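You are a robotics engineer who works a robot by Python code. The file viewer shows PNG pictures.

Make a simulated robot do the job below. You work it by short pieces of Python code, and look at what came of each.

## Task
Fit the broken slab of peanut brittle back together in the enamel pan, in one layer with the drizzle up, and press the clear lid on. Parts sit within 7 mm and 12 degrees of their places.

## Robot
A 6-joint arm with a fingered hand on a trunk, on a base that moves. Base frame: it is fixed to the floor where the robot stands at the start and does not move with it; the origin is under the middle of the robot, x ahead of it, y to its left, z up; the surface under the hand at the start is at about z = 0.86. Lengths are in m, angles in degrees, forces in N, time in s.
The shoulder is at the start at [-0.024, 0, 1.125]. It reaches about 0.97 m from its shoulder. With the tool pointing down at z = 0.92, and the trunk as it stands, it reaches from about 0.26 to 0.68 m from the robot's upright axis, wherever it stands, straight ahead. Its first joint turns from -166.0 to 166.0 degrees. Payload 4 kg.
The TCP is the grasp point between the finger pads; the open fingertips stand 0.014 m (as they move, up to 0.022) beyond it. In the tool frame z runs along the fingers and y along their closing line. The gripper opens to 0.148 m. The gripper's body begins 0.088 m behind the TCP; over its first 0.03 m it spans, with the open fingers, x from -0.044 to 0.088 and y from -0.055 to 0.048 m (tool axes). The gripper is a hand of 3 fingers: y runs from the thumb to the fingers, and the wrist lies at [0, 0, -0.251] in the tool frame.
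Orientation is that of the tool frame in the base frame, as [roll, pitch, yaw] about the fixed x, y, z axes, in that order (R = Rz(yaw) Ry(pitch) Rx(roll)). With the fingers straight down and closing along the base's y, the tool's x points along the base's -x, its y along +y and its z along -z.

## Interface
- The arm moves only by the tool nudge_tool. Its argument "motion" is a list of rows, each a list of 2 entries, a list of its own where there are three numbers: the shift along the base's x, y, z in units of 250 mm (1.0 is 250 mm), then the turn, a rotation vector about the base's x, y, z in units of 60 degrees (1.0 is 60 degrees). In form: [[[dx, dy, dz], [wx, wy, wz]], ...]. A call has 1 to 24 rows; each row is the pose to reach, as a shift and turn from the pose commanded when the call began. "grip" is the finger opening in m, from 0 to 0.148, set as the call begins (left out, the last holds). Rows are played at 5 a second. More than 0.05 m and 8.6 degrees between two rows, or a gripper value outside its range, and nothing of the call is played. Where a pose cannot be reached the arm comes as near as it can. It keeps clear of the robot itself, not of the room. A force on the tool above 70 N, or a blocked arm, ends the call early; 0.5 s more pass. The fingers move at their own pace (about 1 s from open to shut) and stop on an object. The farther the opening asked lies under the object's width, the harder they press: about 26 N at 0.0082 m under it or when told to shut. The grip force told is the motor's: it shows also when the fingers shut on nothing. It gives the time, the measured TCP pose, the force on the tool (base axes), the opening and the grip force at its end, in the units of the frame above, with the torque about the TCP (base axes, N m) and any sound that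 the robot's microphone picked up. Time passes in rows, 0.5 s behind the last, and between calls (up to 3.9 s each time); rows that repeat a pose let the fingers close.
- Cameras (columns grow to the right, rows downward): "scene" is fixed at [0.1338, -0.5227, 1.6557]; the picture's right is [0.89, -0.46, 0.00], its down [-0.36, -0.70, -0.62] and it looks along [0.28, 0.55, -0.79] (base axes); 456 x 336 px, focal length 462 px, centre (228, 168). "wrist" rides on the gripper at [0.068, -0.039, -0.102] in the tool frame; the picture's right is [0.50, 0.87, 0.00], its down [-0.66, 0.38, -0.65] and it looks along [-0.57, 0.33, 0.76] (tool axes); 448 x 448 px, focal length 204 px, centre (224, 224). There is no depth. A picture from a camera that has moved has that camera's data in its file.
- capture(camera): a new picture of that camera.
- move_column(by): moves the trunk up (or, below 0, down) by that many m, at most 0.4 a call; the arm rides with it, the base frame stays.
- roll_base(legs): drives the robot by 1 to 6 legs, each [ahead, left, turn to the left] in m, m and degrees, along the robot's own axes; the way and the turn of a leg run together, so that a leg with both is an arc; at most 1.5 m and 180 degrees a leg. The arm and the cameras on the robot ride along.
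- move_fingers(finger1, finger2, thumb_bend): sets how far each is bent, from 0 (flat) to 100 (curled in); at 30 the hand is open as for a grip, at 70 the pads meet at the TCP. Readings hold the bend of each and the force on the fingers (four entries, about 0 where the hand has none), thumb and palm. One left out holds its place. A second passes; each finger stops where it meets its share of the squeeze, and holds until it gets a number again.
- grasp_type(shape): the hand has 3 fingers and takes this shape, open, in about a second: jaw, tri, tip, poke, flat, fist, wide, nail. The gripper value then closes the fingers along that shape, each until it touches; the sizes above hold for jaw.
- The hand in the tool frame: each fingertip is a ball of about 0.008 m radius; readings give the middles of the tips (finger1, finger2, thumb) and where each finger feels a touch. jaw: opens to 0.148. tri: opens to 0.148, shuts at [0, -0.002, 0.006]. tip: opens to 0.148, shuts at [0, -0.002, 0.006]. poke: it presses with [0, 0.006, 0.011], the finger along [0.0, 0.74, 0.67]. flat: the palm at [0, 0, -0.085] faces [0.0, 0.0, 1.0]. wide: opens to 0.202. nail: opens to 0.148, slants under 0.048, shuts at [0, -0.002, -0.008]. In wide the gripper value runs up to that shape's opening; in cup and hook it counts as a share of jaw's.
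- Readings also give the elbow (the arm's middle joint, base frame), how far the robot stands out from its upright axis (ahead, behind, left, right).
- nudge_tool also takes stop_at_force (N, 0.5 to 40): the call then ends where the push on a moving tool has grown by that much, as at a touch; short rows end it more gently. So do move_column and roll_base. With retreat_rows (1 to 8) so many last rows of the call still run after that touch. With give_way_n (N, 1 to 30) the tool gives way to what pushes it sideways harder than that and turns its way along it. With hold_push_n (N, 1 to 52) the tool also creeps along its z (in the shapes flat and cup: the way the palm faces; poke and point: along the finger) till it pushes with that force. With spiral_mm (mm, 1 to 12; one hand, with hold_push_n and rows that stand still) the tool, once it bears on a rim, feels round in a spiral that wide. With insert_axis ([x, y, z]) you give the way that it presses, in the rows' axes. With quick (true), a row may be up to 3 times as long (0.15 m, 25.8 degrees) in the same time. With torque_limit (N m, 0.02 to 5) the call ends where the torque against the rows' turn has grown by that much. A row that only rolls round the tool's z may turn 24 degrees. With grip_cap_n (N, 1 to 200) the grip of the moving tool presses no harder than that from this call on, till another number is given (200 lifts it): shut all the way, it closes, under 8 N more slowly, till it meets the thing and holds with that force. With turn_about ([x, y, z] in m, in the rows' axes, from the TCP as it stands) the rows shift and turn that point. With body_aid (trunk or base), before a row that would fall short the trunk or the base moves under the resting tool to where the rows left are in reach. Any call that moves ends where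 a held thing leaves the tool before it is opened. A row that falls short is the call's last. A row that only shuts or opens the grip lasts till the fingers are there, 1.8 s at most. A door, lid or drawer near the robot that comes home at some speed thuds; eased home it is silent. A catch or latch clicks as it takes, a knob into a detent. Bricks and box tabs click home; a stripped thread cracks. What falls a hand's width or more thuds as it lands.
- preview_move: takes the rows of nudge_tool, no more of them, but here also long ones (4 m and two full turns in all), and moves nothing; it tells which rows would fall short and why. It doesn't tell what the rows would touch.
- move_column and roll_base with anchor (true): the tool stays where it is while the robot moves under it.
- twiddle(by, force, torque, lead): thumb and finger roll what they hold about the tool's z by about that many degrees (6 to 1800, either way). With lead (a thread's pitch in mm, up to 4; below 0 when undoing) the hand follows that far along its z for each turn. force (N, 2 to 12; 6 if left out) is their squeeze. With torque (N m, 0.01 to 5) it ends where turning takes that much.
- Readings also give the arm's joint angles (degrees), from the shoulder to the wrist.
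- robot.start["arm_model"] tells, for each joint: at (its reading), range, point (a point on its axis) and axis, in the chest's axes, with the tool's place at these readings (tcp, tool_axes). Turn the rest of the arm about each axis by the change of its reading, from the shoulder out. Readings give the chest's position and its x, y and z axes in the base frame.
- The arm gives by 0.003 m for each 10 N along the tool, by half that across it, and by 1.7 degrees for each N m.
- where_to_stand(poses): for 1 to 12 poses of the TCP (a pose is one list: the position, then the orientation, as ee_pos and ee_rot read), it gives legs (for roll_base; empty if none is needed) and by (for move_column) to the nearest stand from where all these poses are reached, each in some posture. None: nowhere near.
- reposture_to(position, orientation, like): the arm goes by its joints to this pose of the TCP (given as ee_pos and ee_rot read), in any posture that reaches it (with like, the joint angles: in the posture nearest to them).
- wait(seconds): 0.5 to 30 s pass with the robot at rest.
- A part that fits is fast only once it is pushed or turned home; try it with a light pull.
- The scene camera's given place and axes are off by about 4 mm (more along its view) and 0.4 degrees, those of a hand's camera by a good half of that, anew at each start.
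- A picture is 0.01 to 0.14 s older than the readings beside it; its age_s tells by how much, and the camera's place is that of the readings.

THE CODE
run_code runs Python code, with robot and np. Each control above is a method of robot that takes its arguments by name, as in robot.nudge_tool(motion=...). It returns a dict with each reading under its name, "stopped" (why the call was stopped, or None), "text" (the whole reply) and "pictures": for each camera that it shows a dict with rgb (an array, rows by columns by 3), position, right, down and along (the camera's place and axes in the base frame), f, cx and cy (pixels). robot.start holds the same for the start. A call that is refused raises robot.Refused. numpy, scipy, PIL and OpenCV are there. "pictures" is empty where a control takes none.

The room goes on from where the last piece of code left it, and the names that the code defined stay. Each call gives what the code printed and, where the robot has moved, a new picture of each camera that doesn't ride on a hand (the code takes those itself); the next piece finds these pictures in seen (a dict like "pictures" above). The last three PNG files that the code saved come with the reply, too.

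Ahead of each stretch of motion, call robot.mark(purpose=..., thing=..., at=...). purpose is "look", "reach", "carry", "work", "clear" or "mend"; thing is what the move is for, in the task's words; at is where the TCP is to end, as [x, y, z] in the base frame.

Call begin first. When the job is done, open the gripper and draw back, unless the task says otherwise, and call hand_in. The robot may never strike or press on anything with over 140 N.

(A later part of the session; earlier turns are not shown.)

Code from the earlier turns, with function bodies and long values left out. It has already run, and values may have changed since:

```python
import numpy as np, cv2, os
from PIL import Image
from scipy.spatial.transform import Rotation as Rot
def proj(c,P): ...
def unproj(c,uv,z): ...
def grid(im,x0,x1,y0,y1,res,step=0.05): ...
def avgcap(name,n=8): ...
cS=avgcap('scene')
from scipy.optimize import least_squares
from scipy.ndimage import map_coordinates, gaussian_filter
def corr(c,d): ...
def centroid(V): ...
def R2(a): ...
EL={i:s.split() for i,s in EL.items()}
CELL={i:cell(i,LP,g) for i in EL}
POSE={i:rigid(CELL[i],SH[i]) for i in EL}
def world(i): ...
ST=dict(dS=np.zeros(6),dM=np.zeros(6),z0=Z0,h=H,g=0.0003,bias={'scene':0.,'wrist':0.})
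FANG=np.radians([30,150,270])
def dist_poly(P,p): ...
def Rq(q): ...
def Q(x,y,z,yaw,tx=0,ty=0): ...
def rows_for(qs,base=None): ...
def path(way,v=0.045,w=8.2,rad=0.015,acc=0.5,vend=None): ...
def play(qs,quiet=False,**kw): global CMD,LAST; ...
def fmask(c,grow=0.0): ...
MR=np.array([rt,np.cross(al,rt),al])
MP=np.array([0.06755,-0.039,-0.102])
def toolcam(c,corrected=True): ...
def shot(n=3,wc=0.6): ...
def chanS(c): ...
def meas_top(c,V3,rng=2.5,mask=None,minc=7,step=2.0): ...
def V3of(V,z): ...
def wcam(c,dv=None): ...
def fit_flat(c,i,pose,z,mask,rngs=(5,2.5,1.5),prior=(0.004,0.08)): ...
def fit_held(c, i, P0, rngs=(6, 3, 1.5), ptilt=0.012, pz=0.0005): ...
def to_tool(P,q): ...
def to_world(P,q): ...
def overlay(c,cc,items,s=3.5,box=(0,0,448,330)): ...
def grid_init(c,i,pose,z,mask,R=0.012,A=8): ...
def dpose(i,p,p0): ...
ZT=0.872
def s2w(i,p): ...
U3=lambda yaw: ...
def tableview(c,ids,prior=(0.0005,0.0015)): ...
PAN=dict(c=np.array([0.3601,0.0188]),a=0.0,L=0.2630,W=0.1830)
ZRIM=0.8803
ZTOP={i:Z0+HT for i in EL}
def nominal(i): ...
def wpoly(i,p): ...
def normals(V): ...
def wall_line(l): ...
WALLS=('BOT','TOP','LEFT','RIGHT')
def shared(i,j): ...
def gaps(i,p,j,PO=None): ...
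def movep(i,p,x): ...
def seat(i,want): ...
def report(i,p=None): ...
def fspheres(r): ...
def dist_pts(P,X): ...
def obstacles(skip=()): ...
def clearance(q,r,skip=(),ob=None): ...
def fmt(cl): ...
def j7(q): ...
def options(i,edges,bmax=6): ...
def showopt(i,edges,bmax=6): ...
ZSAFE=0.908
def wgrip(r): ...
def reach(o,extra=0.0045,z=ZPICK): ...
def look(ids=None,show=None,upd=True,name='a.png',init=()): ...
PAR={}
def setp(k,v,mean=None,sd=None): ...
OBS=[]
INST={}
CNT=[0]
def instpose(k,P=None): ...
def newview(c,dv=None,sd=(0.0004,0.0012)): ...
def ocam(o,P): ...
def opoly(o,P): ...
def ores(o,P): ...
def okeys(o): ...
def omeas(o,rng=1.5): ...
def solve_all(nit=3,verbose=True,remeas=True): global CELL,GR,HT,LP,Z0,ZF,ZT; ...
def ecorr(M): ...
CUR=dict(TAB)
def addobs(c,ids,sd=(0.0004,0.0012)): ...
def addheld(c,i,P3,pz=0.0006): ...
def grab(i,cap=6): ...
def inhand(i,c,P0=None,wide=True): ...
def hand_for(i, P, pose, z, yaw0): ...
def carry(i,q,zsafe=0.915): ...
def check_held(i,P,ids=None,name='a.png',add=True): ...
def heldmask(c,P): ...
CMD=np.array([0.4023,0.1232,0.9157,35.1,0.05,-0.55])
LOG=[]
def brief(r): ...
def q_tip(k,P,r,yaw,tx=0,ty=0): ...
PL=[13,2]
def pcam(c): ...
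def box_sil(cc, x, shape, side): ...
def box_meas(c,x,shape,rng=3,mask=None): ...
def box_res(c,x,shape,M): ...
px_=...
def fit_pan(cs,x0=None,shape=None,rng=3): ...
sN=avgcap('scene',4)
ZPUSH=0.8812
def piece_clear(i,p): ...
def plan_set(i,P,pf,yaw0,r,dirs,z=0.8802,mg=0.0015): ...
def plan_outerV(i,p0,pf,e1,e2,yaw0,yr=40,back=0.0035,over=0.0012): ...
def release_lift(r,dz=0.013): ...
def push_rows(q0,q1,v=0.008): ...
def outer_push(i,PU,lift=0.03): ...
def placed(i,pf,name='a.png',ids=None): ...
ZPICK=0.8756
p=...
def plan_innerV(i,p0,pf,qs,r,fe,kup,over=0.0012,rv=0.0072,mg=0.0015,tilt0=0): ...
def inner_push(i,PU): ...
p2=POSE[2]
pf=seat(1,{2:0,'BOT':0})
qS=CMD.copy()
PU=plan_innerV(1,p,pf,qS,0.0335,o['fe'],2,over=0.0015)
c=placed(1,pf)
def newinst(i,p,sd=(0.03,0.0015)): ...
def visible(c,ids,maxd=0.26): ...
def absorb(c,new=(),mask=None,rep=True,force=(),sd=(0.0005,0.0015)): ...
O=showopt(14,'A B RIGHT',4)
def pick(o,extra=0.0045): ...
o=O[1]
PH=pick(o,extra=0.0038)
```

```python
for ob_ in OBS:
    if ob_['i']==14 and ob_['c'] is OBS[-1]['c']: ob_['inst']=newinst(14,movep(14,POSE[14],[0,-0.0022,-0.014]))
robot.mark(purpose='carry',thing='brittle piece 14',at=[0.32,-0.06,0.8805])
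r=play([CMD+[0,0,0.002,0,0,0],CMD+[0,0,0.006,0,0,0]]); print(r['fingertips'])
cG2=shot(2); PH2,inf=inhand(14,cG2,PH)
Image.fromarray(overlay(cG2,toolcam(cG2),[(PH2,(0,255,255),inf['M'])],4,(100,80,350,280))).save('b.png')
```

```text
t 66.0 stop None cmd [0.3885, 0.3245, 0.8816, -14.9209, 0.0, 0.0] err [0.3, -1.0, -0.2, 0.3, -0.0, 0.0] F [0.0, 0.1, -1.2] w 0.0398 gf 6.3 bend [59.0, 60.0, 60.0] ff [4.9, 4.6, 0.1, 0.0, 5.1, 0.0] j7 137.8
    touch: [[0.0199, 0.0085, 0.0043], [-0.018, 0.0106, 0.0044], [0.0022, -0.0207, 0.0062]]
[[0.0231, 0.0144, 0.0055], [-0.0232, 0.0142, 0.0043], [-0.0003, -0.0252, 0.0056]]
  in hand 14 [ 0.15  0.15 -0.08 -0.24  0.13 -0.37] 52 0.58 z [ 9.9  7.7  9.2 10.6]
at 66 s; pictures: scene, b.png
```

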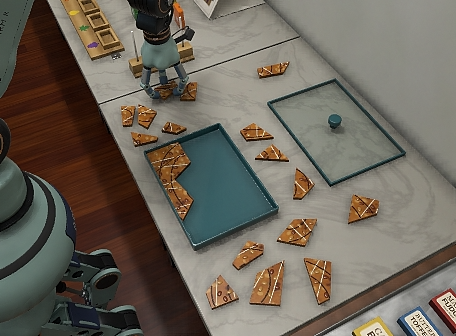

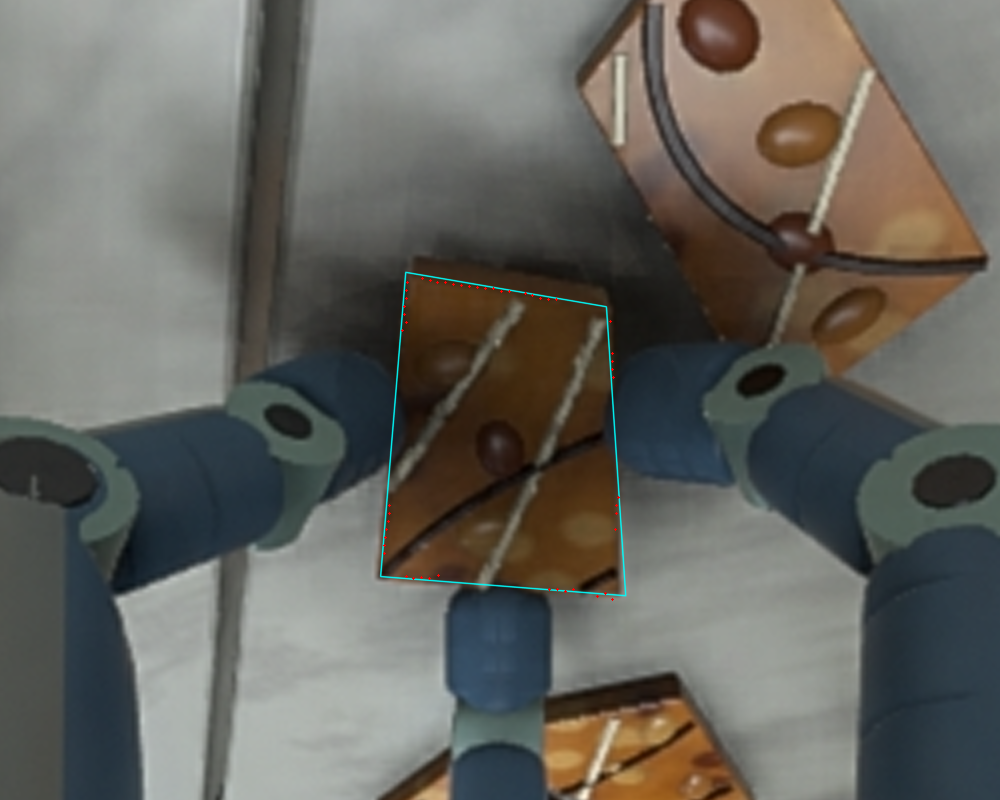

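```python
def meas_top(c,V3,rng=2.5,mask=None,minc=4,step=2.0):
    Sx=chanS(c); out=[]; n_=len(V3); nz=np.cross(V3[1]-V3[0],V3[2]-V3[1]); nz/=np.linalg.norm(nz)
    if ((V3-c['pos'])@c['R'][2]).min()<0.02: return np.zeros((0,4))
    UV=proj(c,V3); cen=UV.mean(0)
    for e in range(n_):
        a,b=UV[e],UV[(e+1)%n_]; L=np.linalg.norm(b-a)
        if L<6 or L>900: continue
        t=(b-a)/L; n=np.array([t[1],-t[0]])
        if (a-cen)@n<0: n=-n
        no=np.cross(V3[(e+1)%n_]-V3[e],nz); no/=np.linalg.norm(no); dv=c['pos']-V3[e]; slope=(dv@no)/(dv@nz)
        ss=np.arange(2.5,L-2.5,step); P0=a+ss[:,None]*t
        ok=(P0>4).all(1)&(P0[:,0]<Sx.shape[1]-4)&(P0[:,1]<Sx.shape[0]-4); P0=P0[ok]
        if mask is not None and len(P0): P0=P0[mask[P0[:,1].astype(int),P0[:,0].astype(int)]==0]
        if not len(P0): continue
        ds=np.arange(-rng-2,rng+2.01,0.1); P=P0[:,None]+ds[None,:,None]*n
        pr=cv2.remap(Sx,(P[...,0]-.5).astype(np.float32),(P[...,1]-.5).astype(np.float32),cv2.INTER_CUBIC)
        g=pr[:,:-10]-pr[:,10:]; dg=ds[5:-5]; okd=np.abs(dg)<=rng
        for k in range(len(P0)):
            j=np.argmax(np.where(okd,g[k],-1e9)); ins=pr[k,max(j+5-15,0)]
            if g[k,j]<max(minc,0.08*ins) or abs(dg[j])>rng-0.15 or ins<24: continue
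            w=np.clip(g[k,max(j-8,0):j+9]-0.5*g[k,j],0,None); d=(w*dg[max(j-8,0):j+9]).sum()/w.sum()
            out.append((e,slope,*(P0[k]+d*n)))
    return np.array(out).reshape(-1,4)
def inhand(i,c,P0=None,wide=True):
    if P0 is None: P0=to_tool(V3of(world(i),ZTOP[i]),c['cmd']); P0[:,2]=0.008
    P0=P0.copy(); P0[:,2]=P0[:,2].mean()
    P,inf=fit_held(c,i,P0,rngs=(7,4,2,1.5) if wide else (3,2,1.5),ptilt=0.012); print('  in hand',i,inf['d'],inf['n'],inf['med'],'z',(P[:,2]*1e3).round(1)); return P,inf
def grab(i,cap=6):
    r=play([CMD.copy()]*2,grip=0.0,grip_cap_n=cap); print(r['fingertips']); return r
PH,inf=inhand(14,cG2,PH2)
pf=seat(14,{'RIGHT':0,'BOT':0}); report(14,pf)
RO=o['g']['r']+0.0035
S_=plan_set(14,PH,pf,o['qs'][3],RO,range(30,95,10),z=0.8805); print([(round(s*1e3),a) for s,a,_,_ in S_])
s,a,pS,qS=[x for x in S_ if x[1]==60][0]
PU=plan_innerV(14,pS,pf,qS,RO,o['fe'],2)
print(robot.preview_move(motion=rows_for([qS]+PU['rows'][1:]))['text'].split('\n')[0])
```

```text
in hand 14 [ 1.58 -0.51 -2.68 -0.15  1.84  0.1 ] 72 0.62 z [7.8 7.  5.7 6.1]
 piece 14 off nominal [-0.97 -0.64 -0.  ] gaps {'BOT': [0.0, 0.0], 'RIGHT': [0.0, 0.0]}
[(27, 70), (29, 60), (33, 50), (39, 40), (51, 30)]
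  innerV tilt 20 between 18.7 recontact 2.7 len 29.0 [(-1.6, 'BOT'), (11.4, 'RIGHT'), (1.9, 'RIGHT')]
every row is in reach
at 66 s; pictures: scene
```

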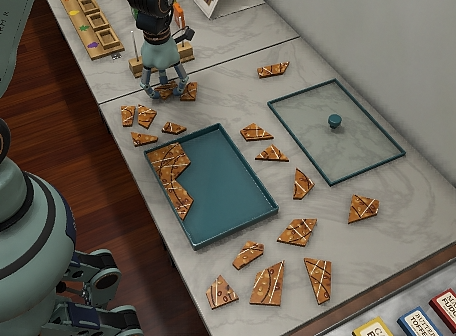

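```python
def plan_innerV(i,p0,pf,qs,r,fe,kup,over=0.0012,rv=0.0072,mg=0.0015,tilt0=0,dyaw=0,quiet=False):
    V=wpoly(i,p0); N=normals(V); com=centroid(V); d=centroid(wpoly(i,pf))-com; u=d/np.linalg.norm(d); ks=[k for k in range(3) if k!=kup]; es=[EL[i].index(fe[k]) for k in ks]
    yaw=qs[3]+dyaw; U=U3(yaw); tips=qs[:2]+r*U; dl=np.linalg.solve(N[es],[rv-N[e]@(tips[k]-V[e]) for e,k in zip(es,ks)])
    mid0=(qs[:2]+r*U3(qs[3]))[ks].mean(0); midc=tips[ks].mean(0)+dl; mid=mid0 if dyaw==0 else midc-u*0.0022
    s=[np.cross(np.r_[tips[k]+dl-rv*N[e]-com,0],np.r_[u,0])[2] for k,e in zip(ks,es)]
    em=min(min((tips[k]+dl-V[e])@np.array([-N[e][1],N[e][0]]),(V[(e+1)%len(V)]-tips[k]-dl)@np.array([-N[e][1],N[e][0]])) for k,e in zip(ks,es))
    mt=np.array([np.mean([r*np.cos(FANG[k]) for k in ks]),np.mean([r*np.sin(FANG[k]) for k in ks]),0.006]); ob=obstacles([i])+[('self',wpoly(i,pf),ZT)]
    def qq(m,t,z=ZPUSH-0.0058,yw=yaw):
        uk=U3(yw)[kup]; q=Q(0,0,0,yw,uk[1]*t,-uk[0]*t); q[:3]=np.r_[m,z]-Rq(q).apply(mt); return q
    m1=midc+d+u*over
    def clr(t,ob): 
        C=[clearance(qq(mid+(m1-mid)*s_,t),r,ob=ob) for s_ in np.linspace(0,1,12)]; return [min((c_[k] for c_ in C),key=lambda x:x[0]) for k in range(3)]
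    for t in np.arange(max(tilt0,4),36,1.0):
        if clr(t,ob)[kup][0]>mg: break
    print('  innerV dyaw %d tilt %.0f between %.1f edgemargin %.1f len %.1f'%(dyaw,t,min(max(s),-min(s))*1e3,em*1e3,np.linalg.norm(d)*1e3),fmt(clr(t,ob[:-1])))
    n=int(np.ceil(np.hypot(t,dyaw)/7.8)); z0=qs[2]-0.006; z1=ZPUSH-0.0058
    rows=[qs.copy()]+[qq(mid0+(mid-mid0)*k/n,t*k/n,z0+(z1-z0)*k/n,qs[3]+dyaw*k/n) for k in range(1,n+1)]
    rows+=[qq(midc,t)]+push_rows(qq(midc,t),qq(m1,t))+[qq(m1,t)]
    rows+=[qq(m1-u*0.003,t,z1+0.001),qq(m1-u*0.005,t,z1+0.010),qq(m1-u*0.005,t*0.7,z1+0.022),qq(m1-u*0.005,t*0.4,z1+0.030)]
    return dict(rows=rows,r=r,at=qq(m1,t))
for dy in (-6,-9,-12): PU=plan_innerV(14,pS,pf,qS,RO,o['fe'],2,dyaw=dy)
def carry(i,q,zsafe=0.918):
    robot.mark(purpose='carry',thing='brittle piece %d'%i,at=[float(x) for x in q[:3]]); CUR[i]=None
    q0=CMD.copy(); up=q0.copy(); up[2]=zsafe; top=q.copy(); top[2]=zsafe
    save=CMD.copy(); CMD[2]+=0.003; low=q.copy(); low[2]=max(0.900,q[2]+0.008)
    qs=[CMD.copy()]+path([up,top,low],rad=0.012); CMD[:]=save
    qs+=[q+(low-q)*s for s in ((0.5,0.15,0) if low[2]-q[2]>0.012 else (0.35,0))]
    return play(qs)
qh=qS.copy(); qh[2]=0.8808
r=carry(14,qh)
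if not r['stopped']: c,PH,p=check_held(14,PH)
```

```text
innerV dyaw -6 tilt 20 between 18.2 edgemargin 16.6 len 29.0 [(1.8, 'BOT'), (7.2, 'RIGHT'), (1.9, 'RIGHT')]
  innerV dyaw -9 tilt 20 between 17.1 edgemargin 14.7 len 29.0 [(3.7, 1), (5.2, 'RIGHT'), (1.9, 'RIGHT')]
  innerV dyaw -12 tilt 20 between 15.9 edgemargin 12.8 len 29.0 [(4.2, 1), (3.4, 'RIGHT'), (1.9, 'RIGHT')]
t 72.1 stop None cmd [0.318, -0.0692, 0.8808, 158.6549, 0.0, 0.0] err [-0.3, -0.8, 0.4, 0.0, -0.1, 0.0] F [-0.3, -1.0, -0.5] w 0.0397 gf 6.0 bend [59.0, 60.0, 60.0] ff [5.2, 4.4, 0.1, 0.0, 5.4, 0.0] j7 -104.6
    touch: [[0.0208, 0.0093, 0.0044], [-0.0187, 0.0114, 0.0058], [0.0018, -0.0204, 0.006]]
  in hand 14 [ 0.28 -0.63 -1.41  0.2   0.09  0.92] 82 0.3 z [5.3 5.4 5.2 5.1]
  see 13 [-0.14 -3.07 -0.07] [1.84 0.34 1.01] 15 0.35
  see 2 [-0.68 -0.46 -0.58] [0.33 0.25 0.18] 53 0.51
  see 1 [-0.82 -0.11 -0.31] [0.17 0.18 0.15] 49 0.59
 piece 14 off nominal [12.85 23.56 -0.88] gaps {'BOT': [14.0, 13.5], 'RIGHT': [24.7, 23.8]}
at 72 s; pictures: scene, a.png
```

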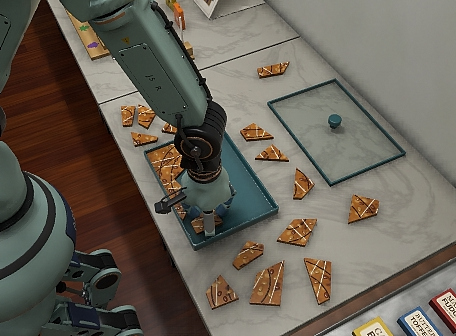

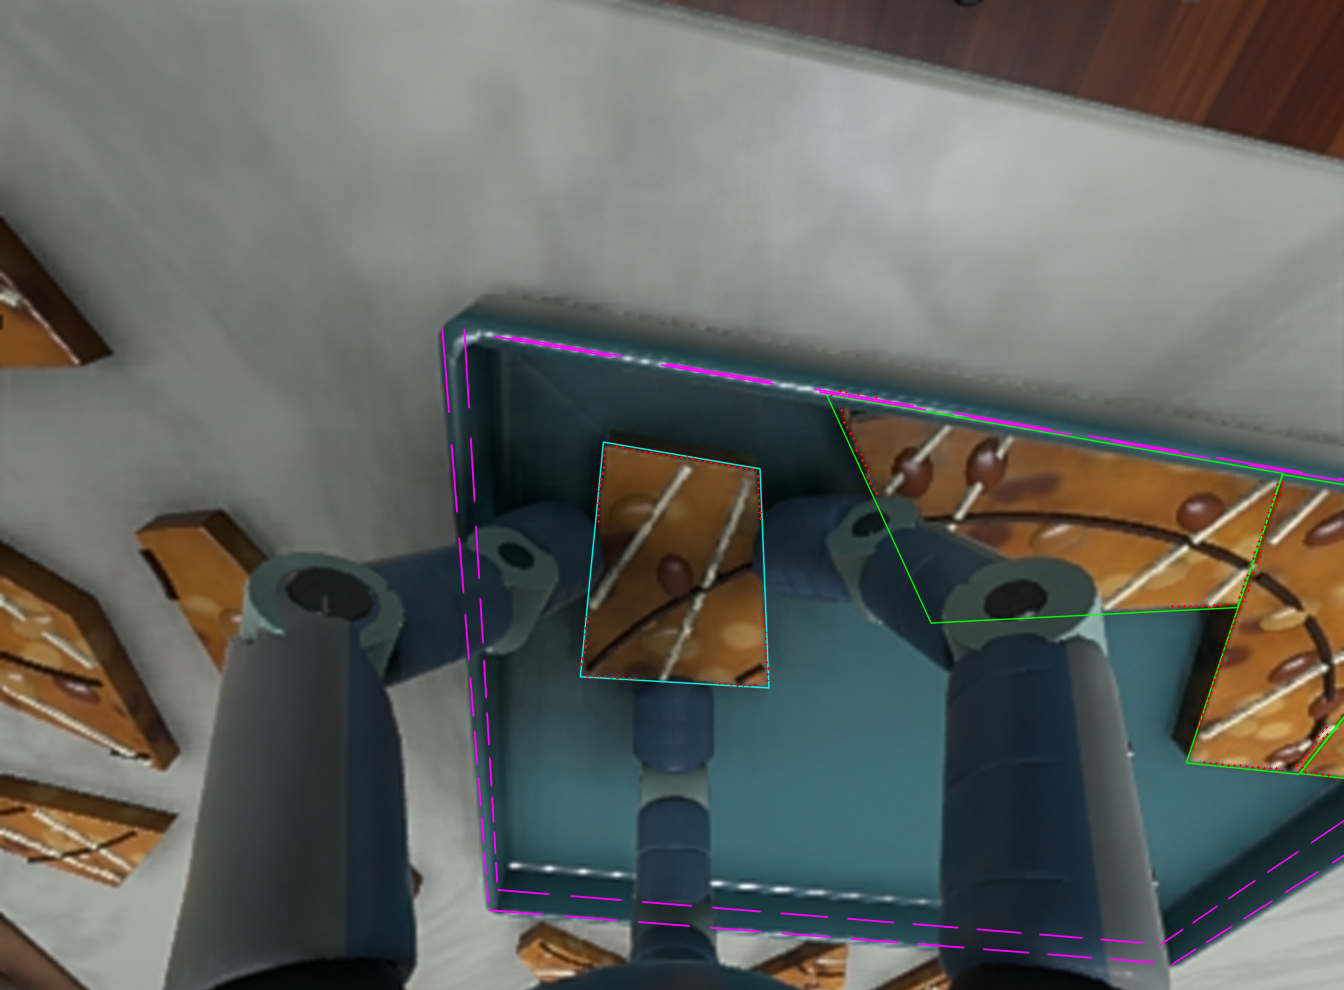

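```python
_fmask=fmask
def fmask(c,grow=0.0):
    m=_fmask(c,grow)
    if 'tp' in c:
        cc=wcam(c)
        for nm,P,z in obstacles(list(EL)):
            n,d=wall_line(nm)
            if n@cc['pos'][:2]<d-0.008: continue
            t=np.array([-n[1],n[0]]); hl=(PAN['L'] if nm in('BOT','TOP') else PAN['W'])/2; c0=PAN['c']+n*(d-n@PAN['c'])
            for s in np.arange(-hl,hl,0.02):
                X=np.array([[*(c0+t*(s+a)+n*b),zz] for a in(0,0.02) for b in(-0.0012,0.004) for zz in(ZT,ZRIM-0.0005)])
                if ((X-cc['pos'])@cc['R'][2]).min()<0.02: continue
                cv2.fillConvexPoly(m,cv2.convexHull(np.round(np.clip(proj(cc,X),-3000,3000)).astype(np.int32)),1)
    return m
OBS.pop()
PU=plan_innerV(14,p,pf,CMD.copy(),RO,o['fe'],2,dyaw=-8,over=0.002)
r=inner_push(14,PU); c=placed(14,pf); absorb(c,new=[14])
```

```text
innerV dyaw -8 tilt 20 between 17.6 edgemargin 15.9 len 27.9 [(2.7, 'BOT'), (5.2, 'RIGHT'), (1.9, 'RIGHT')]
t 76.4 stop None cmd [0.3032, -0.0934, 0.9135, 150.6549, -6.9735, 3.9206] err [-0.8, -1.1, 1.5, 0.0, -0.1, -0.3] F [0.1, -0.4, 0.6] w 0.0458 gf 0.1 bend [58.0, 58.0, 58.0] ff [0.0, 0.1, 0.1, 0.1, 0.0, 0.1] j7 -79.5
  see 1 [-0.52 -1.07 -0.03] [0.19 0.14 0.13] 48 0.28 *
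  see 2 [-0.69 -1.44 -0.48] [0.24 0.32 0.2 ] 44 0.45 *
  see 7 [-0.09 -0.28  0.42] [0.72 0.4  0.29] 52 0.52 
  see 9 [ 1.39 -0.44  0.44] [0.74 0.38 0.41] 27 0.22 
  see 10 [ 0.98 -0.09 -0.31] [1.9  0.44 0.47] 30 0.49 
  see 11 [ 1.54 -0.91  0.75] [0.35 0.13 0.14] 105 0.68 *
  see 14 [ 0.16  0.72 -0.05] [0.45 0.16 0.16] 60 0.59 *
  moved 1 [-0.52 -1.07 -0.03]
  moved 2 [-0.69 -1.44 -0.48]
slab 262.7 181.0 g 0.44+-0.08 z0 0.8603 h 6.57 zf 0.8651 bt [-0.39 -0.04] dM [-0.2  1.3 -2.8 -3.5  0.4 -3.8] med 0.41 maxshape 0.29
  view [-0.2  0.2 -0.3  0.6 -0.1 -1.2]
 piece 1 off nominal [-1.25  0.44 -0.36] gaps {'BOT': [-0.0, -0.6], 2: [0.1, 0.1]}
 piece 2 off nominal [-1.22 -0.8  -0.34] gaps {'BOT': [-0.1, -0.4], 1: [0.1, 0.1], 13: [1.7, 1.6]}
 piece 14 off nominal [-1.42  0.35 -0.1 ] gaps {'BOT': [-0.4, -0.4], 'RIGHT': [1.0, 0.9]}
at 76 s; pictures: scene, a.png
```

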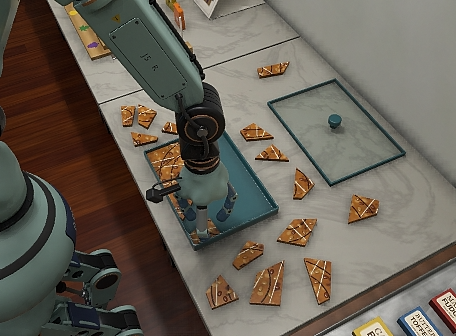

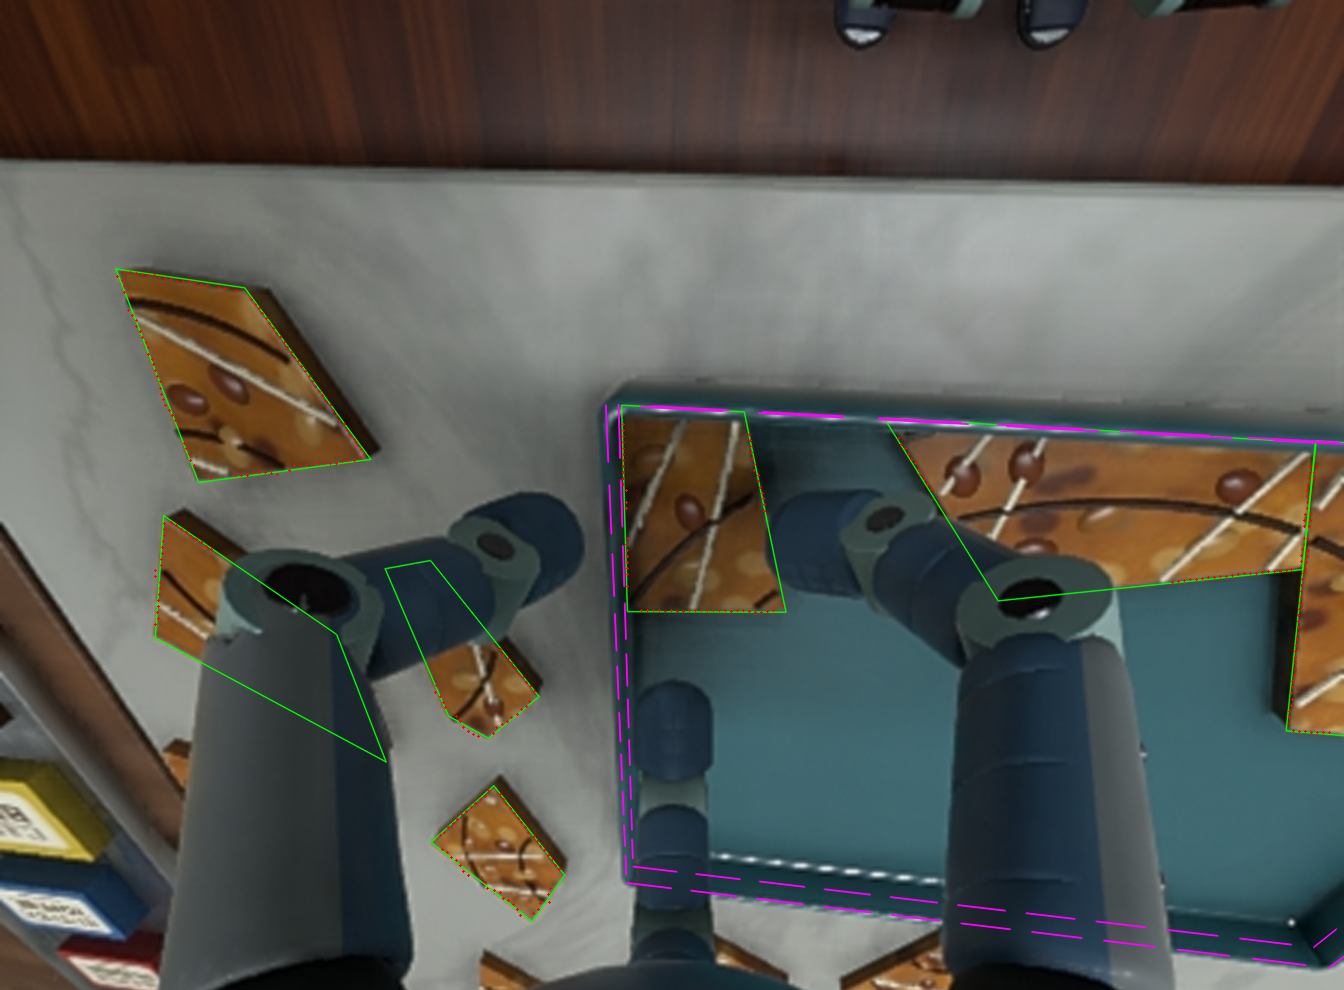

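```python
def scene_shift(ref,new,P3,half=7):
    out=[]
    cs=corr(ref,ST['dS'])
    for P in P3:
        uv=proj(cs,P); x0,y0=int(uv[0]),int(uv[1]); A=ref['rgb'][y0-half:y0+half+1,x0-half:x0+half+1].astype(float)
        yy,xx=np.mgrid[y0-half:y0+half+1,x0-half:x0+half+1]
        def f(d): return np.concatenate([(map_coordinates(new['rgb'][y0-15:y0+16,x0-15:x0+16,k].astype(float),[yy-y0+15+d[1],xx-x0+15+d[0]],order=3)-A[...,k]).ravel() for k in range(3)])
        r_=least_squares(f,[0.01,0.01],loss='soft_l1',f_scale=5,diff_step=None,x_scale=1); out.append((((unproj(cs,uv+r_.x,P[2])-P)[:2]*1e3).round(2).tolist(),round(float(np.median(np.abs(r_.fun))),1)))
    return out
PC=np.array([[0.266,0.153,0.876],[0.454,0.153,0.876],[0.454,-0.115,0.872],[0.266,-0.115,0.872]])
sN2=avgcap('scene',4); print(scene_shift(cS,sN,PC)); print(scene_shift(sN,sN2,PC))
for k in (c,): x,n=fit_pan([k]); print(((x-px_)*1e3).round(2),n)
```

```text
[([-0.01, -0.03], 3.6), ([1.5, -0.05], 27.2), ([0.05, 0.03], 1.0), ([-0.01, 0.03], 2.7)]
[([0.15, 0.06], 5.1), ([0.48, -28.85], 21.4), ([0.06, 0.07], 1.9), ([0.15, -0.01], 13.7)]
[0.25 0.22 3.78] [22, 13, 0, 32]
at 76 s; pictures: none, as the robot has not moved
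```

```python
for j in (1,2):
    ks=[k for k in INST if k.startswith('I%d_'%j)]; bad,good=ks[-1],ks[-2]
    for ob_ in OBS:
        if ob_['inst']==bad: ob_['inst']=good
    CUR[j]=good
solve_all(4); print((PAR[c['key']]*1e3).round(1)); [report(j) for j in PL]; print(np.mean(LOG,0).round(5))
def mapview(box,res=0.00025,extra=()):
    x0,x1,y0,y1=box; im=np.full((int((x1-x0)/res),int((y1-y0)/res),3),200,np.uint8); tp=lambda P:np.round(np.c_[(y1-P[:,1])/res,(x1-P[:,0])/res]).astype(np.int32)
    for j,P,z in obstacles():
        cv2.fillPoly(im,[tp(P)],(40,100,110) if j in WALLS else (200,130,50)); cv2.polylines(im,[tp(P)],True,(0,0,0),1)
        if j not in WALLS:
            cv2.putText(im,str(j),tuple(map(int,tp(centroid(P)[None])[0])),0,0.7,(0,0,0),2)
            for e,l in enumerate(EL[j]): cv2.putText(im,l,tuple(map(int,tp(((P[e]+P[(e+1)%len(P)])/2*0.8+0.2*centroid(P))[None])[0]-[8,-4])),0,0.4,(255,255,255),1)
    for q,r,col in extra:
        C,rad=fspheres(r)
        for k in range(3):
            Wp=to_world(C[k],q); cv2.circle(im,tuple(map(int,tp(Wp[:1,:2])[0])),int(0.008/res),col,2 if k==2 else 1); cv2.line(im,tuple(map(int,tp(Wp[:1,:2])[0])),tuple(map(int,tp(Wp[5:6,:2])[0])),col,1)
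    return grid(im,x0,x1,y0,y1,res,0.02)
O=showopt(16,'A D B',4); print(world(16).round(4),world(17).round(4))
Image.fromarray(mapview((0.23,0.42,0.14,0.36),extra=[(O[1]['qp'],O[1]['g']['r']+0.002,(0,0,255))])).save('a.png')
```

```text
slab 262.6 181.1 g 0.44+-0.08 z0 0.8603 h 6.58 zf 0.8651 bt [-0.39 -0.01] dM [-0.2  1.3 -2.8 -3.4  0.7 -3.9] med 0.42 maxshape 0.29
[-0.2  0.4  0.   1.6 -0.7 -0.8]
 piece 13 off nominal [-0.57  0.22 -0.25] gaps {'LEFT': [0.6, 0.2], 'BOT': [0.5, 0.3], 2: [0.9, 0.4]}
 piece 2 off nominal [-0.62  0.45  0.07] gaps {'BOT': [0.4, 0.4], 1: [-0.0, 0.1], 13: [0.4, 0.9]}
 piece 1 off nominal [-0.8   1.29 -0.22] gaps {'BOT': [0.3, -0.0], 2: [0.1, -0.0]}
 piece 14 off nominal [-1.05  0.62 -0.1 ] gaps {'BOT': [-0.0, -0.1], 'RIGHT': [1.3, 1.2]}
[-0.00048 -0.00087  0.00013  0.10403 -0.10344 -0.00922]
0 ['B', 'D', 'A'] b25 r27.5 mg17 com8 yaw -32->-60 pick [(13.9, 15), (-6.3, 17), (22.1, 17)] place [(2.4, 14), (-1.7, 'BOT'), (20.3, 1)]
1 ['A', 'B', 'D'] b25 r27.5 mg17 com8 yaw 88->60 pick [(22.1, 17), (13.9, 15), (-6.3, 17)] place [(20.3, 1), (2.4, 14), (-1.4, 'BOT')]
2 ['D', 'A', 'B'] b25 r27.5 mg17 com8 yaw 208->180 pick [(-6.3, 17), (22.1, 17), (18.7, 15)] place [(-1.7, 'BOT'), (20.3, 1), (2.4, 14)]
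3 ['B', 'D', 'A'] b23 r27.4 mg18 com9 yaw -38->-66 pick [(14.0, 15), (-6.3, 17), (25.8, 17)] place [(2.4, 14), (-0.9, 'BOT'), (22.7, 14)]
4 ['A', 'B', 'D'] b23 r27.4 mg18 com9 yaw 82->54 pick [(25.8, 17), (14.0, 15), (-6.3, 17)] place [(22.7, 14), (2.4, 14), (-0.3, 'BOT')]
5 ['D', 'A', 'B'] b23 r27.4 mg18 com9 yaw 202->174 pick [(-6.3, 17), (25.8, 17), (18.6, 15)] place [(-0.9, 'BOT'), (22.7, 14), (2.4, 14)]
6 ['B', 'D', 'A'] b22 r27.4 mg18 com9 yaw -35->-63 pick [(13.9, 15), (-6.3, 17), (23.9, 17)] place [(2.4, 14), (-1.3, 'BOT'), (21.9, 1)]
7 ['A', 'B', 'D'] b22 r27.4 mg18 com9 yaw 85->57 pick [(23.9, 17), (13.9, 15), (-6.3, 17)] place [(21.9, 1), (2.4, 14), (-0.9, 'BOT')]
8 ['D', 'A', 'B'] b22 r27.4 mg18 com9 yaw 205->177 pick [(-6.3, 17), (23.9, 17), (18.6, 15)] place [(-1.3, 'BOT'), (21.9, 1), (2.4, 14)]
[[0.3109 0.3153]
 [0.2888 0.2547]
 [0.3026 0.2287]
 [0.3417 0.2684]] [[0.2711 0.327 ]
 [0.253  0.2638]
 [0.2736 0.2558]
 [0.303  0.3111]]
at 76 s; pictures: a.png
```

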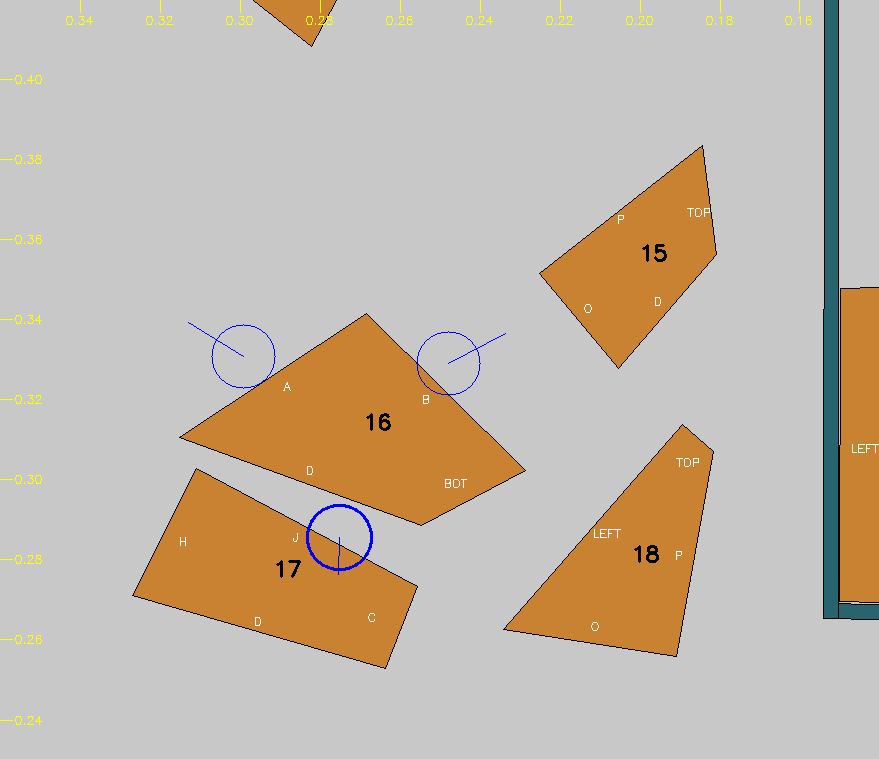

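```python
CMD[1]-=0.0004; CMD[0]-=0.0002; LOG.clear()
def descend_rows(q,low=0.894):
    top=q.copy(); top[2]=ZSAFE+0.006; lo=q.copy(); lo[2]=max(low,q[2]+0.008)
    return path([top,lo],rad=0.014)+[q+(lo-q)*s for s in ((0.6,0.2,0) if lo[2]-q[2]>0.012 else (0.35,0))]
def reach(o,extra=0.0045,z=ZPICK):
    q=o['qp'].copy(); q[2]=z; robot.mark(purpose='reach',thing='brittle piece %d'%o['i'],at=[float(x) for x in q[:3]])
    return play(descend_rows(q),grip=wgrip(o['g']['r']+extra))
o=O[7]; RR=o['g']['r']+0.004; yw=o['qp'][3]
nD=normals(world(16))[0]; tD=np.array([-nD[1],nD[0]]); tip=o['qp'][:2]+o['g']['r']*U3(yw)[2]+tD*0.002
for k in range(20): tip=tip+nD*0.4*(dist_poly(world(17),tip)-dist_poly(world(16),tip))
print(tip,dist_poly(world(17),tip))
q=q_tip(2,(*tip,0.8785),RR,yw); robot.mark(purpose='reach',thing='brittle piece 16',at=[float(x) for x in q[:2]]+[ZPICK])
r=play(descend_rows(q),grip=wgrip(RR)); print(r['fingertips'])
c=look([j for j in EL if j not in PL],upd=False)
```

```text
[0.28935905 0.27310469] 0.005802969716733165
t 79.1 stop None cmd [0.3207, 0.2704, 0.8845, 85.0132, 0.0, 0.0] err [0.2, -0.9, 0.2, 0.3, -0.1, -0.2] F [0.1, -0.2, 0.2] w 0.0466 gf 0.2 bend [58.0, 58.0, 57.0] ff [0.1, 0.0, 0.0, 0.0, 0.1, 0.1] j7 37.9
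[[0.027, 0.0152, 0.0066], [-0.0268, 0.0158, 0.0061], [0.0003, -0.0315, 0.0065]]
  see 12 [-0.7  -0.66 -0.9 ] [1.09 0.37 0.32] 35 0.43 
  see 16 [ 0.54 -1.06  0.26] [0.24 0.11 0.14] 99 0.52 *
  see 17 [ 0.21 -1.01  0.82] [0.2  0.07 0.08] 106 0.52 *
  see 18 [-0.05 -0.39  0.13] [0.7  0.41 0.35] 39 0.36
at 79 s; pictures: scene, a.png
```

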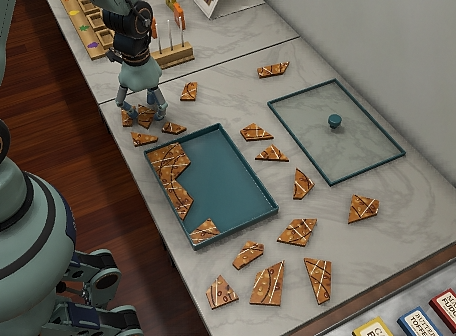

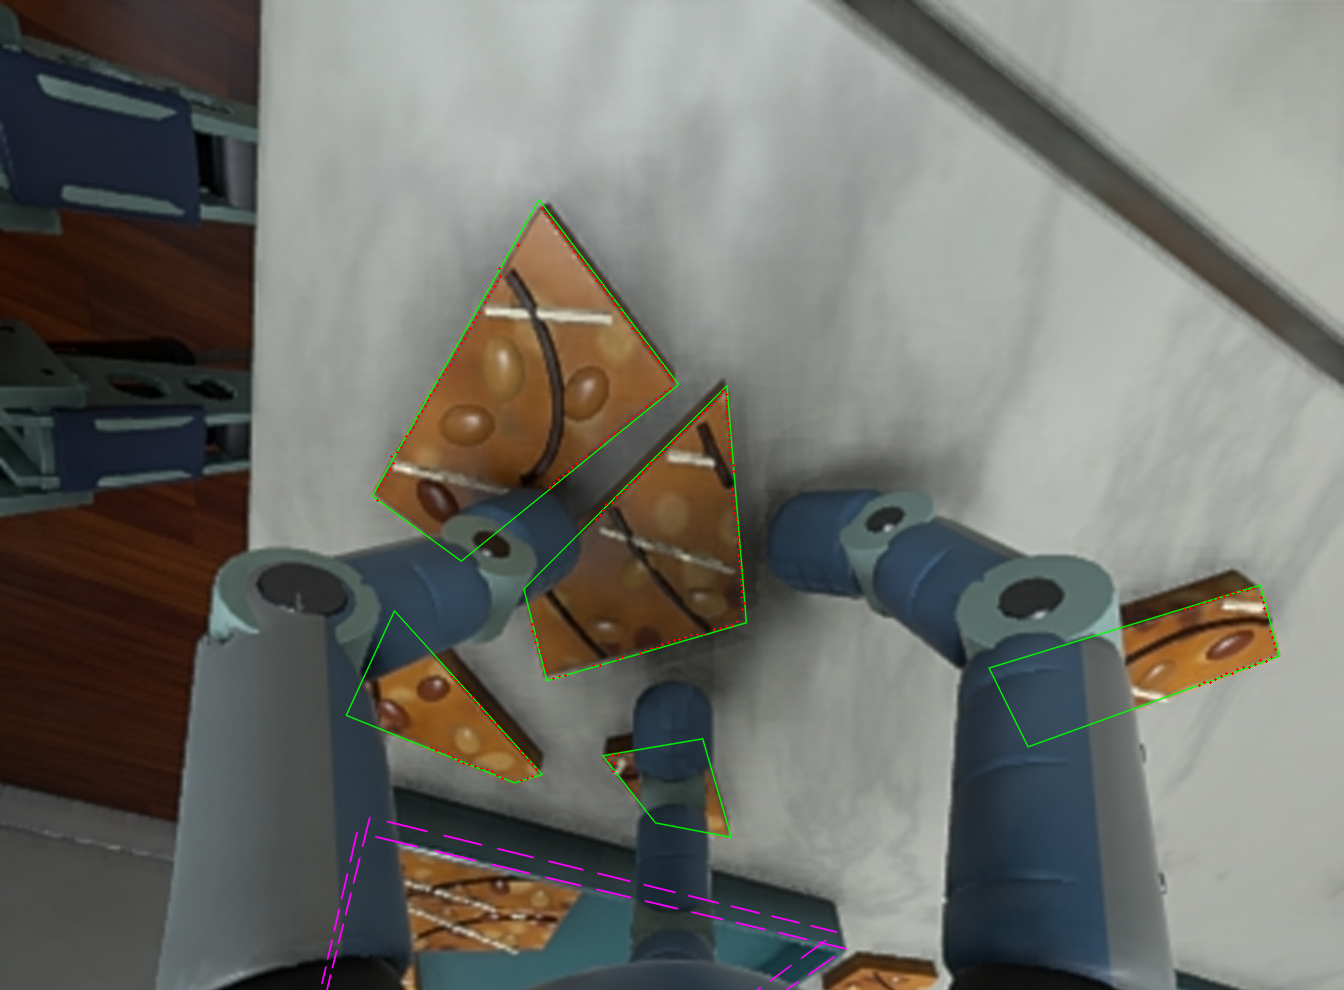

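```python
absorb(c,rep=False)
off=np.array([0.0004,-0.0008]); t0=tip+off; u=-nD
tp=[(0,0.8755),(0.0004,0.8740),(0.002,0.8731),(0.004,0.8714),(0.006,0.8701),(0.0078,0.8697)]
r=play([q_tip(2,(*(t0+u*s),z),RR,yw) for s,z in tp])
p=movep(16,POSE[16],[*(u*0.006),0]); cP=shot(2); cc=wcam(cP); p=grid_init(cc,16,p,ZTOP[16],fmask(cP),R=0.008,A=10); POSE[16]=fit_flat(cc,16,p,ZTOP[16],fmask(cP,-0.0005))[0]; CUR[16]=newinst(16,POSE[16])
print(dpose(16,POSE[16],movep(16,p,[0,0,0])),[round(float(dist_poly(world(16),P[:2]))*1e3,1) for P in to_world(np.array(r['fingertips']),CMD)])
cP=look([16,17,18,12],upd=[17])
if max(r['finger forces'])<2:
    r=grab(16); cG=shot(2); PH,inf=inhand(16,cG)
    Image.fromarray(overlay(cG,toolcam(cG),[(PH,(0,255,255),inf['M'])],4,(100,80,350,280))).save('b.png')
```

```text
slab 262.6 181.3 g 0.46+-0.08 z0 0.8603 h 6.59 zf 0.8651 bt [-0.39  0.05] dM [-0.3  1.2 -2.7 -3.6  1.  -4. ] med 0.42 maxshape 0.30
  view [-0.3  0.6  0.3  0.8 -0.6 -0.5]
t 80.7 stop None cmd [0.3284, 0.2669, 0.8757, 85.0132, 0.0, 0.0] err [0.3, -1.3, -0.5, 0.3, -0.1, -0.2] F [0.2, 1.4, -0.5] w 0.0462 gf 0.0 bend [58.0, 58.0, 58.0] ff [0.0, 0.1, 0.0, 0.1, 0.0, 0.0] j7 36.7
[0.34 0.2  0.19] [10.1, 10.0, 8.5]
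  see 16 [ 0.   -0.01 -0.02] [0.18 0.09 0.12] 104 0.42 *
  see 17 [ 0.15 -0.85  0.21] [0.17 0.05 0.07] 127 0.49 *
  see 18 [-0.01 -0.69 -0.4 ] [0.89 0.37 0.39] 32 0.29 
  see 12 [ 0.08 -0.61 -0.27] [1.03 0.3  0.28] 45 0.44 
t 81.7 stop None cmd [0.3284, 0.2669, 0.8757, 85.0132, 0.0, 0.0] err [0.2, -1.4, -0.4, 0.3, -0.1, -0.2] F [-0.6, -0.1, -0.8] w 0.0396 gf 5.9 bend [60.0, 60.0, 60.0] ff [4.5, 4.4, 0.1, 0.0, 4.9, 0.0] j7 36.8
    touch: [[0.0187, 0.0093, 0.0044], [-0.0198, 0.0093, 0.0048], [-0.0014, -0.0212, 0.0064]]
[[0.0221, 0.0139, 0.0046], [-0.0233, 0.0134, 0.005], [0.0001, -0.0252, 0.0055]]
  in hand 16 [-0.19  1.66 -0.06 -0.69  1.03 -0.49] 77 0.35 z [7.1 8.5 8.7 7.5]
at 82 s; pictures: scene, a.png, b.png
```

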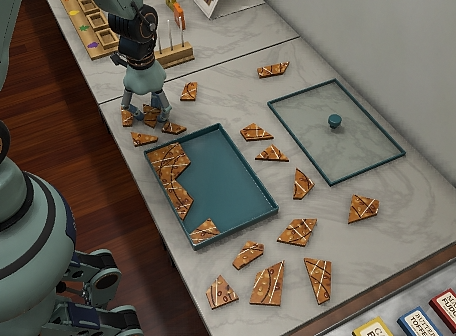

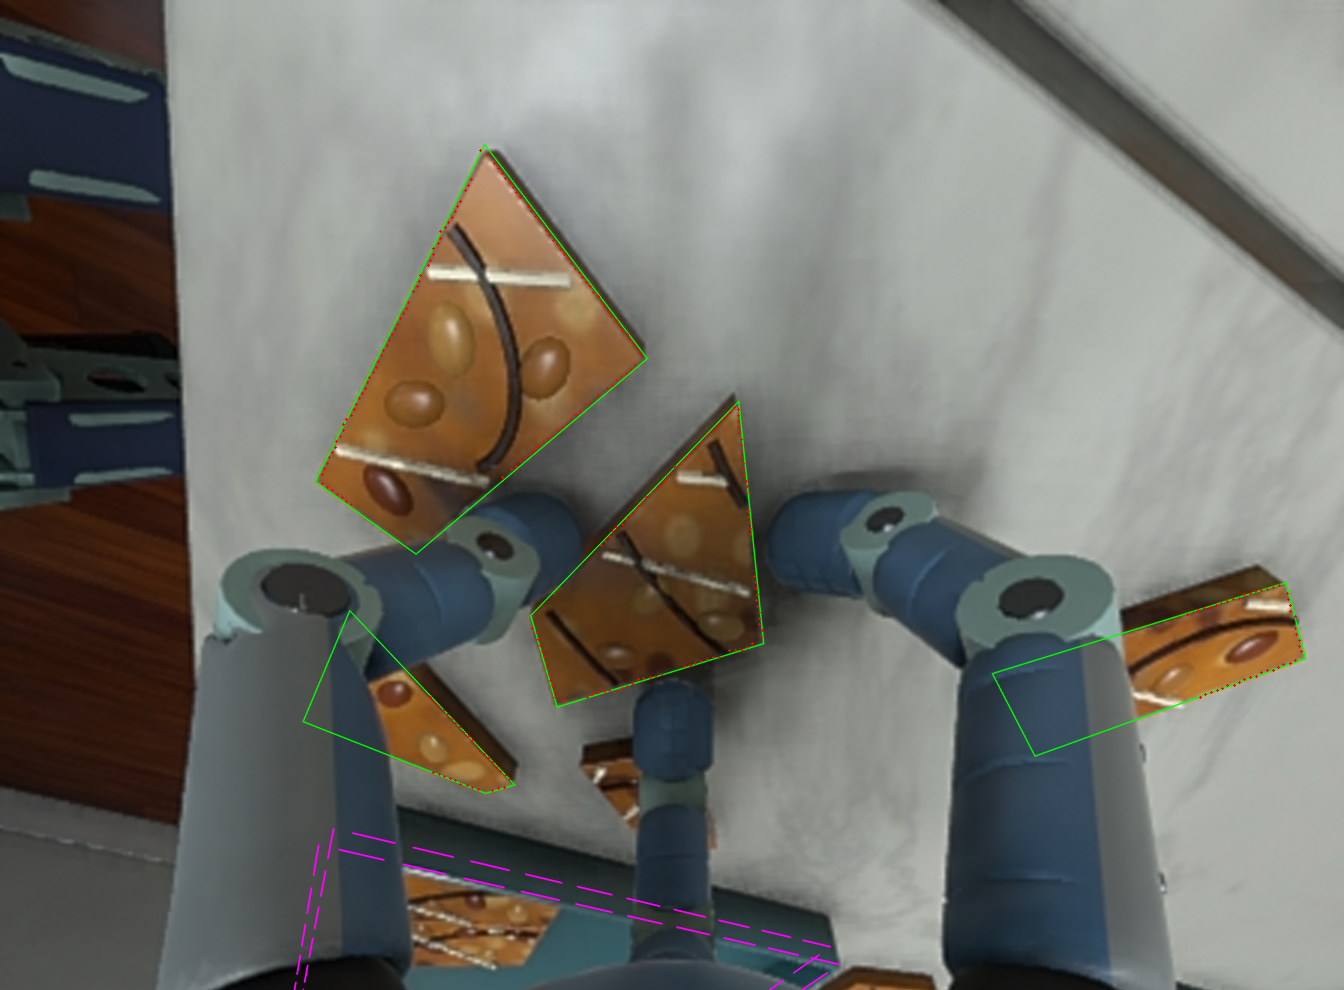

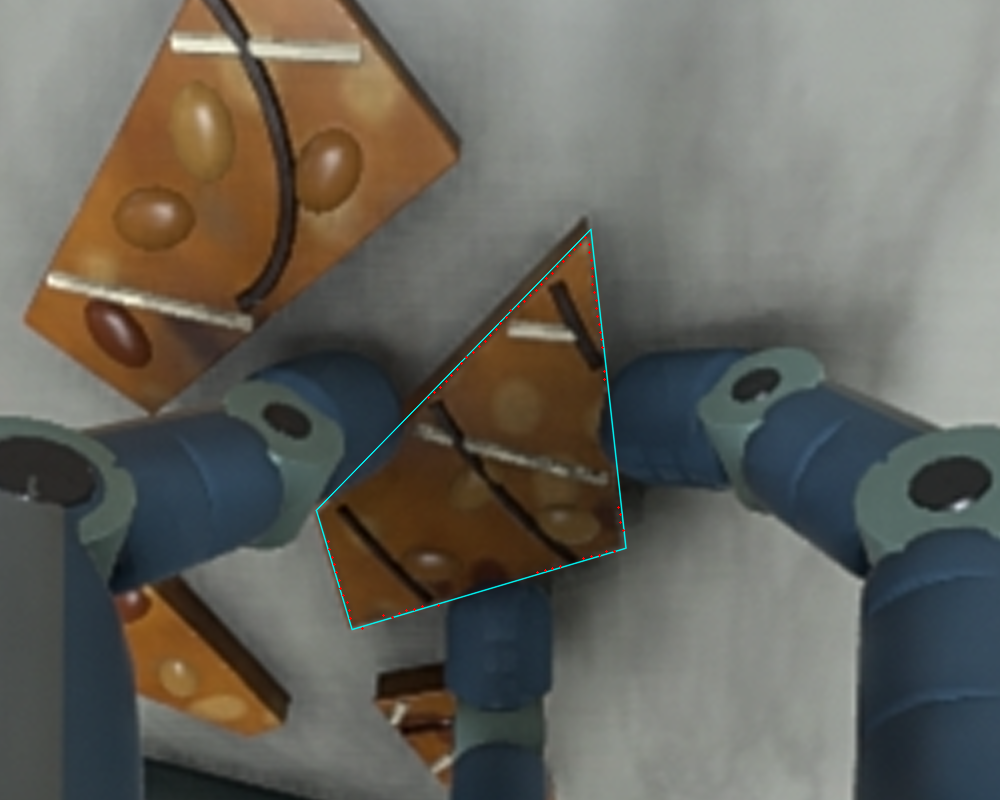

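```python
CMD[1]+=0.0003
def recam(c,wc=0.6):
    if 'pos_raw' not in c: c['pos_raw']=c['pos'].copy(); c['R_raw']=c['R'].copy()
    Rt=Rot.from_matrix(c['R_raw'].T@MR); qp=c['pos_raw']-Rt.apply(MP)
    d=(Rt*Rq(c['cmd']).inv()).as_rotvec()+(Rq(c['meas'])*Rq(c['cmd']).inv()).as_rotvec()
    c['tR']=Rot.from_rotvec(d*(1-wc)/2)*Rq(c['cmd']); wp=np.array([0.9,0.9,0.7]) if wc>0.5 else wc; c['tp']=wp*c['cmd'][:3]+(1-wp)/2*(qp+c['meas'][:3])
    c['pos']=c['tp']+c['tR'].apply(MP); c['R']=MR@c['tR'].as_matrix().T; return c
ZDROP=0.8885
def plan_single(i,p0,pf,qs,r,k,edge,over=0.0015,rv=0.0072,mg=0.0012,dyaw=0,shift=0.0,u=None):
    V=wpoly(i,p0); N=normals(V); com=centroid(V); d=centroid(wpoly(i,pf))-com; e=EL[i].index(edge); n=N[e]; t_=np.array([-n[1],n[0]])
    if u is None: u=d/np.linalg.norm(d)
    cp=com-u*((V[e]-com)@n)/(-u@n); s=np.clip((cp-V[e])@t_+shift,0.006,(V[(e+1)%len(V)]-V[e])@t_-0.006); cp=V[e]+t_*s; tipc=cp+n*rv
    yaw=qs[3]+dyaw; tip0=qs[:2]+r*U3(qs[3])[k]; m0=tipc+n*0.0022; m1=tipc+d+u*over
    mt=np.array([r*np.cos(FANG[k]),r*np.sin(FANG[k]),0.006]); ob=obstacles([i]); ob2=ob+[('self',wpoly(i,pf),ZT),('self0',V,ZT)]
    def qq(m,t,z=ZPUSH-0.0058,yw=yaw):
        uk=-U3(yw)[k]; q=Q(0,0,0,yw,uk[1]*t,-uk[0]*t); q[:3]=np.r_[m,z]-Rq(q).apply(mt); return q
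    def clr(t,ob): 
        C=[clearance(qq(m0+(m1-m0)*s_,t),r,ob=ob) for s_ in np.linspace(0,1,6)]; return [min((c_[j] for c_ in C),key=lambda x:x[0]) for j in range(3)]
    for t in np.arange(8,36,1.0):
        cl=clr(t,ob2)
        if min(cl[j][0] for j in range(3) if j!=k)>mg+0.001: break
    print('  single tilt %.0f angle to normal %.0f slide %.1f len %.1f'%(t,np.degrees(np.arccos(-u@n)),(m0-tip0)@t_*1e3,np.linalg.norm(d)*1e3),fmt(clr(t,ob)))
    nr=max(2,int(np.ceil(np.hypot(t,dyaw)/7.5))); z0=qs[2]-0.006; z1=ZPUSH-0.0058
    rows=[qq(tip0+(m0-tip0)*min(1,1.5*j/nr),t*j/nr,z0+(z1-z0)*j/nr,qs[3]+dyaw*j/nr) for j in range(1,nr+1)]
    rows+=[qq(tipc,t)]+push_rows(qq(tipc,t),qq(m1,t))+[qq(m1,t)]
    rows+=[qq(m1+n*0.003,t,z1+0.001),qq(m1+n*0.004,t,z1+0.010),qq(m1+n*0.004,t*0.6,z1+0.022),qq(m1+n*0.004,t*0.2,z1+0.030)]
    return dict(rows=rows,r=r,at=qq(m1,t))
pf=seat(16,{'BOT':0,1:1.2,14:1.2}); report(16,pf)
pd=movep(16,pf,[0.007,0.0035,0]); report(16,pd)
RO=o['g']['r']+0.0035
q=hand_for(16,PH,pd,ZDROP,o['qs'][3]); print(q,fmt(clearance(q,RO,skip=[16])))
PU=plan_single(16,pd,pf,q,RO,0,'A')
r=carry(16,q)
if not r['stopped']: c,PH,p=check_held(16,PH)
```

```text
piece 16 off nominal [-0.89  0.91 -0.08] gaps {'BOT': [0.0, -0.0], 1: [1.2, 1.3], 14: [1.2, 1.2]}
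 piece 16 off nominal [ 6.11  4.41 -0.08] gaps {'BOT': [7.0, 7.0], 1: [3.2, 3.3], 14: [2.5, 2.5]}
[ 3.07434457e-01 -4.61484254e-02  8.88500000e-01  5.42615259e+01
  0.00000000e+00  0.00000000e+00] [(25.0, 1), (1.9, 14), (1.9, 1)]
  single tilt 19 angle to normal 21 slide -0.7 len 7.8 [(18.4, 14), (9.8, 14), (2.6, 'BOT')]
t 84.6 stop None cmd [0.3074, -0.0461, 0.8885, 54.2615, 0.0, 0.0] err [-0.0, -0.2, 0.9, 0.0, -0.1, -0.2] F [0.1, 1.5, 1.6] w 0.0387 gf 6.2 bend [60.0, 60.0, 59.0] ff [4.2, 6.0, 0.1, 0.0, 6.4, 0.1] j7 2.5
    touch: [[0.019, 0.0089, 0.0063], [-0.0207, 0.0097, 0.0083], [-0.0008, -0.0216, 0.0065]]
  in hand 16 [ 0.23 -0.94 -0.88  1.03  0.03  1.19] 77 0.37 z [6.9 6.7 7.  7.6]
  see 2 [-0.32 -0.45  0.17] [0.72 0.46 0.39] 30 0.17
  see 1 [-0.28 -0.48  0.37] [0.16 0.06 0.08] 170 0.39
  see 14 [-0.68 -0.32  2.82] [0.93 0.24 0.46] 29 0.62
 piece 16 off nominal [ 5.58  5.08 -1.25] gaps {'BOT': [6.5, 5.8], 1: [3.1, 2.0], 14: [4.0, 2.9]}
at 85 s; pictures: scene, a.png
```

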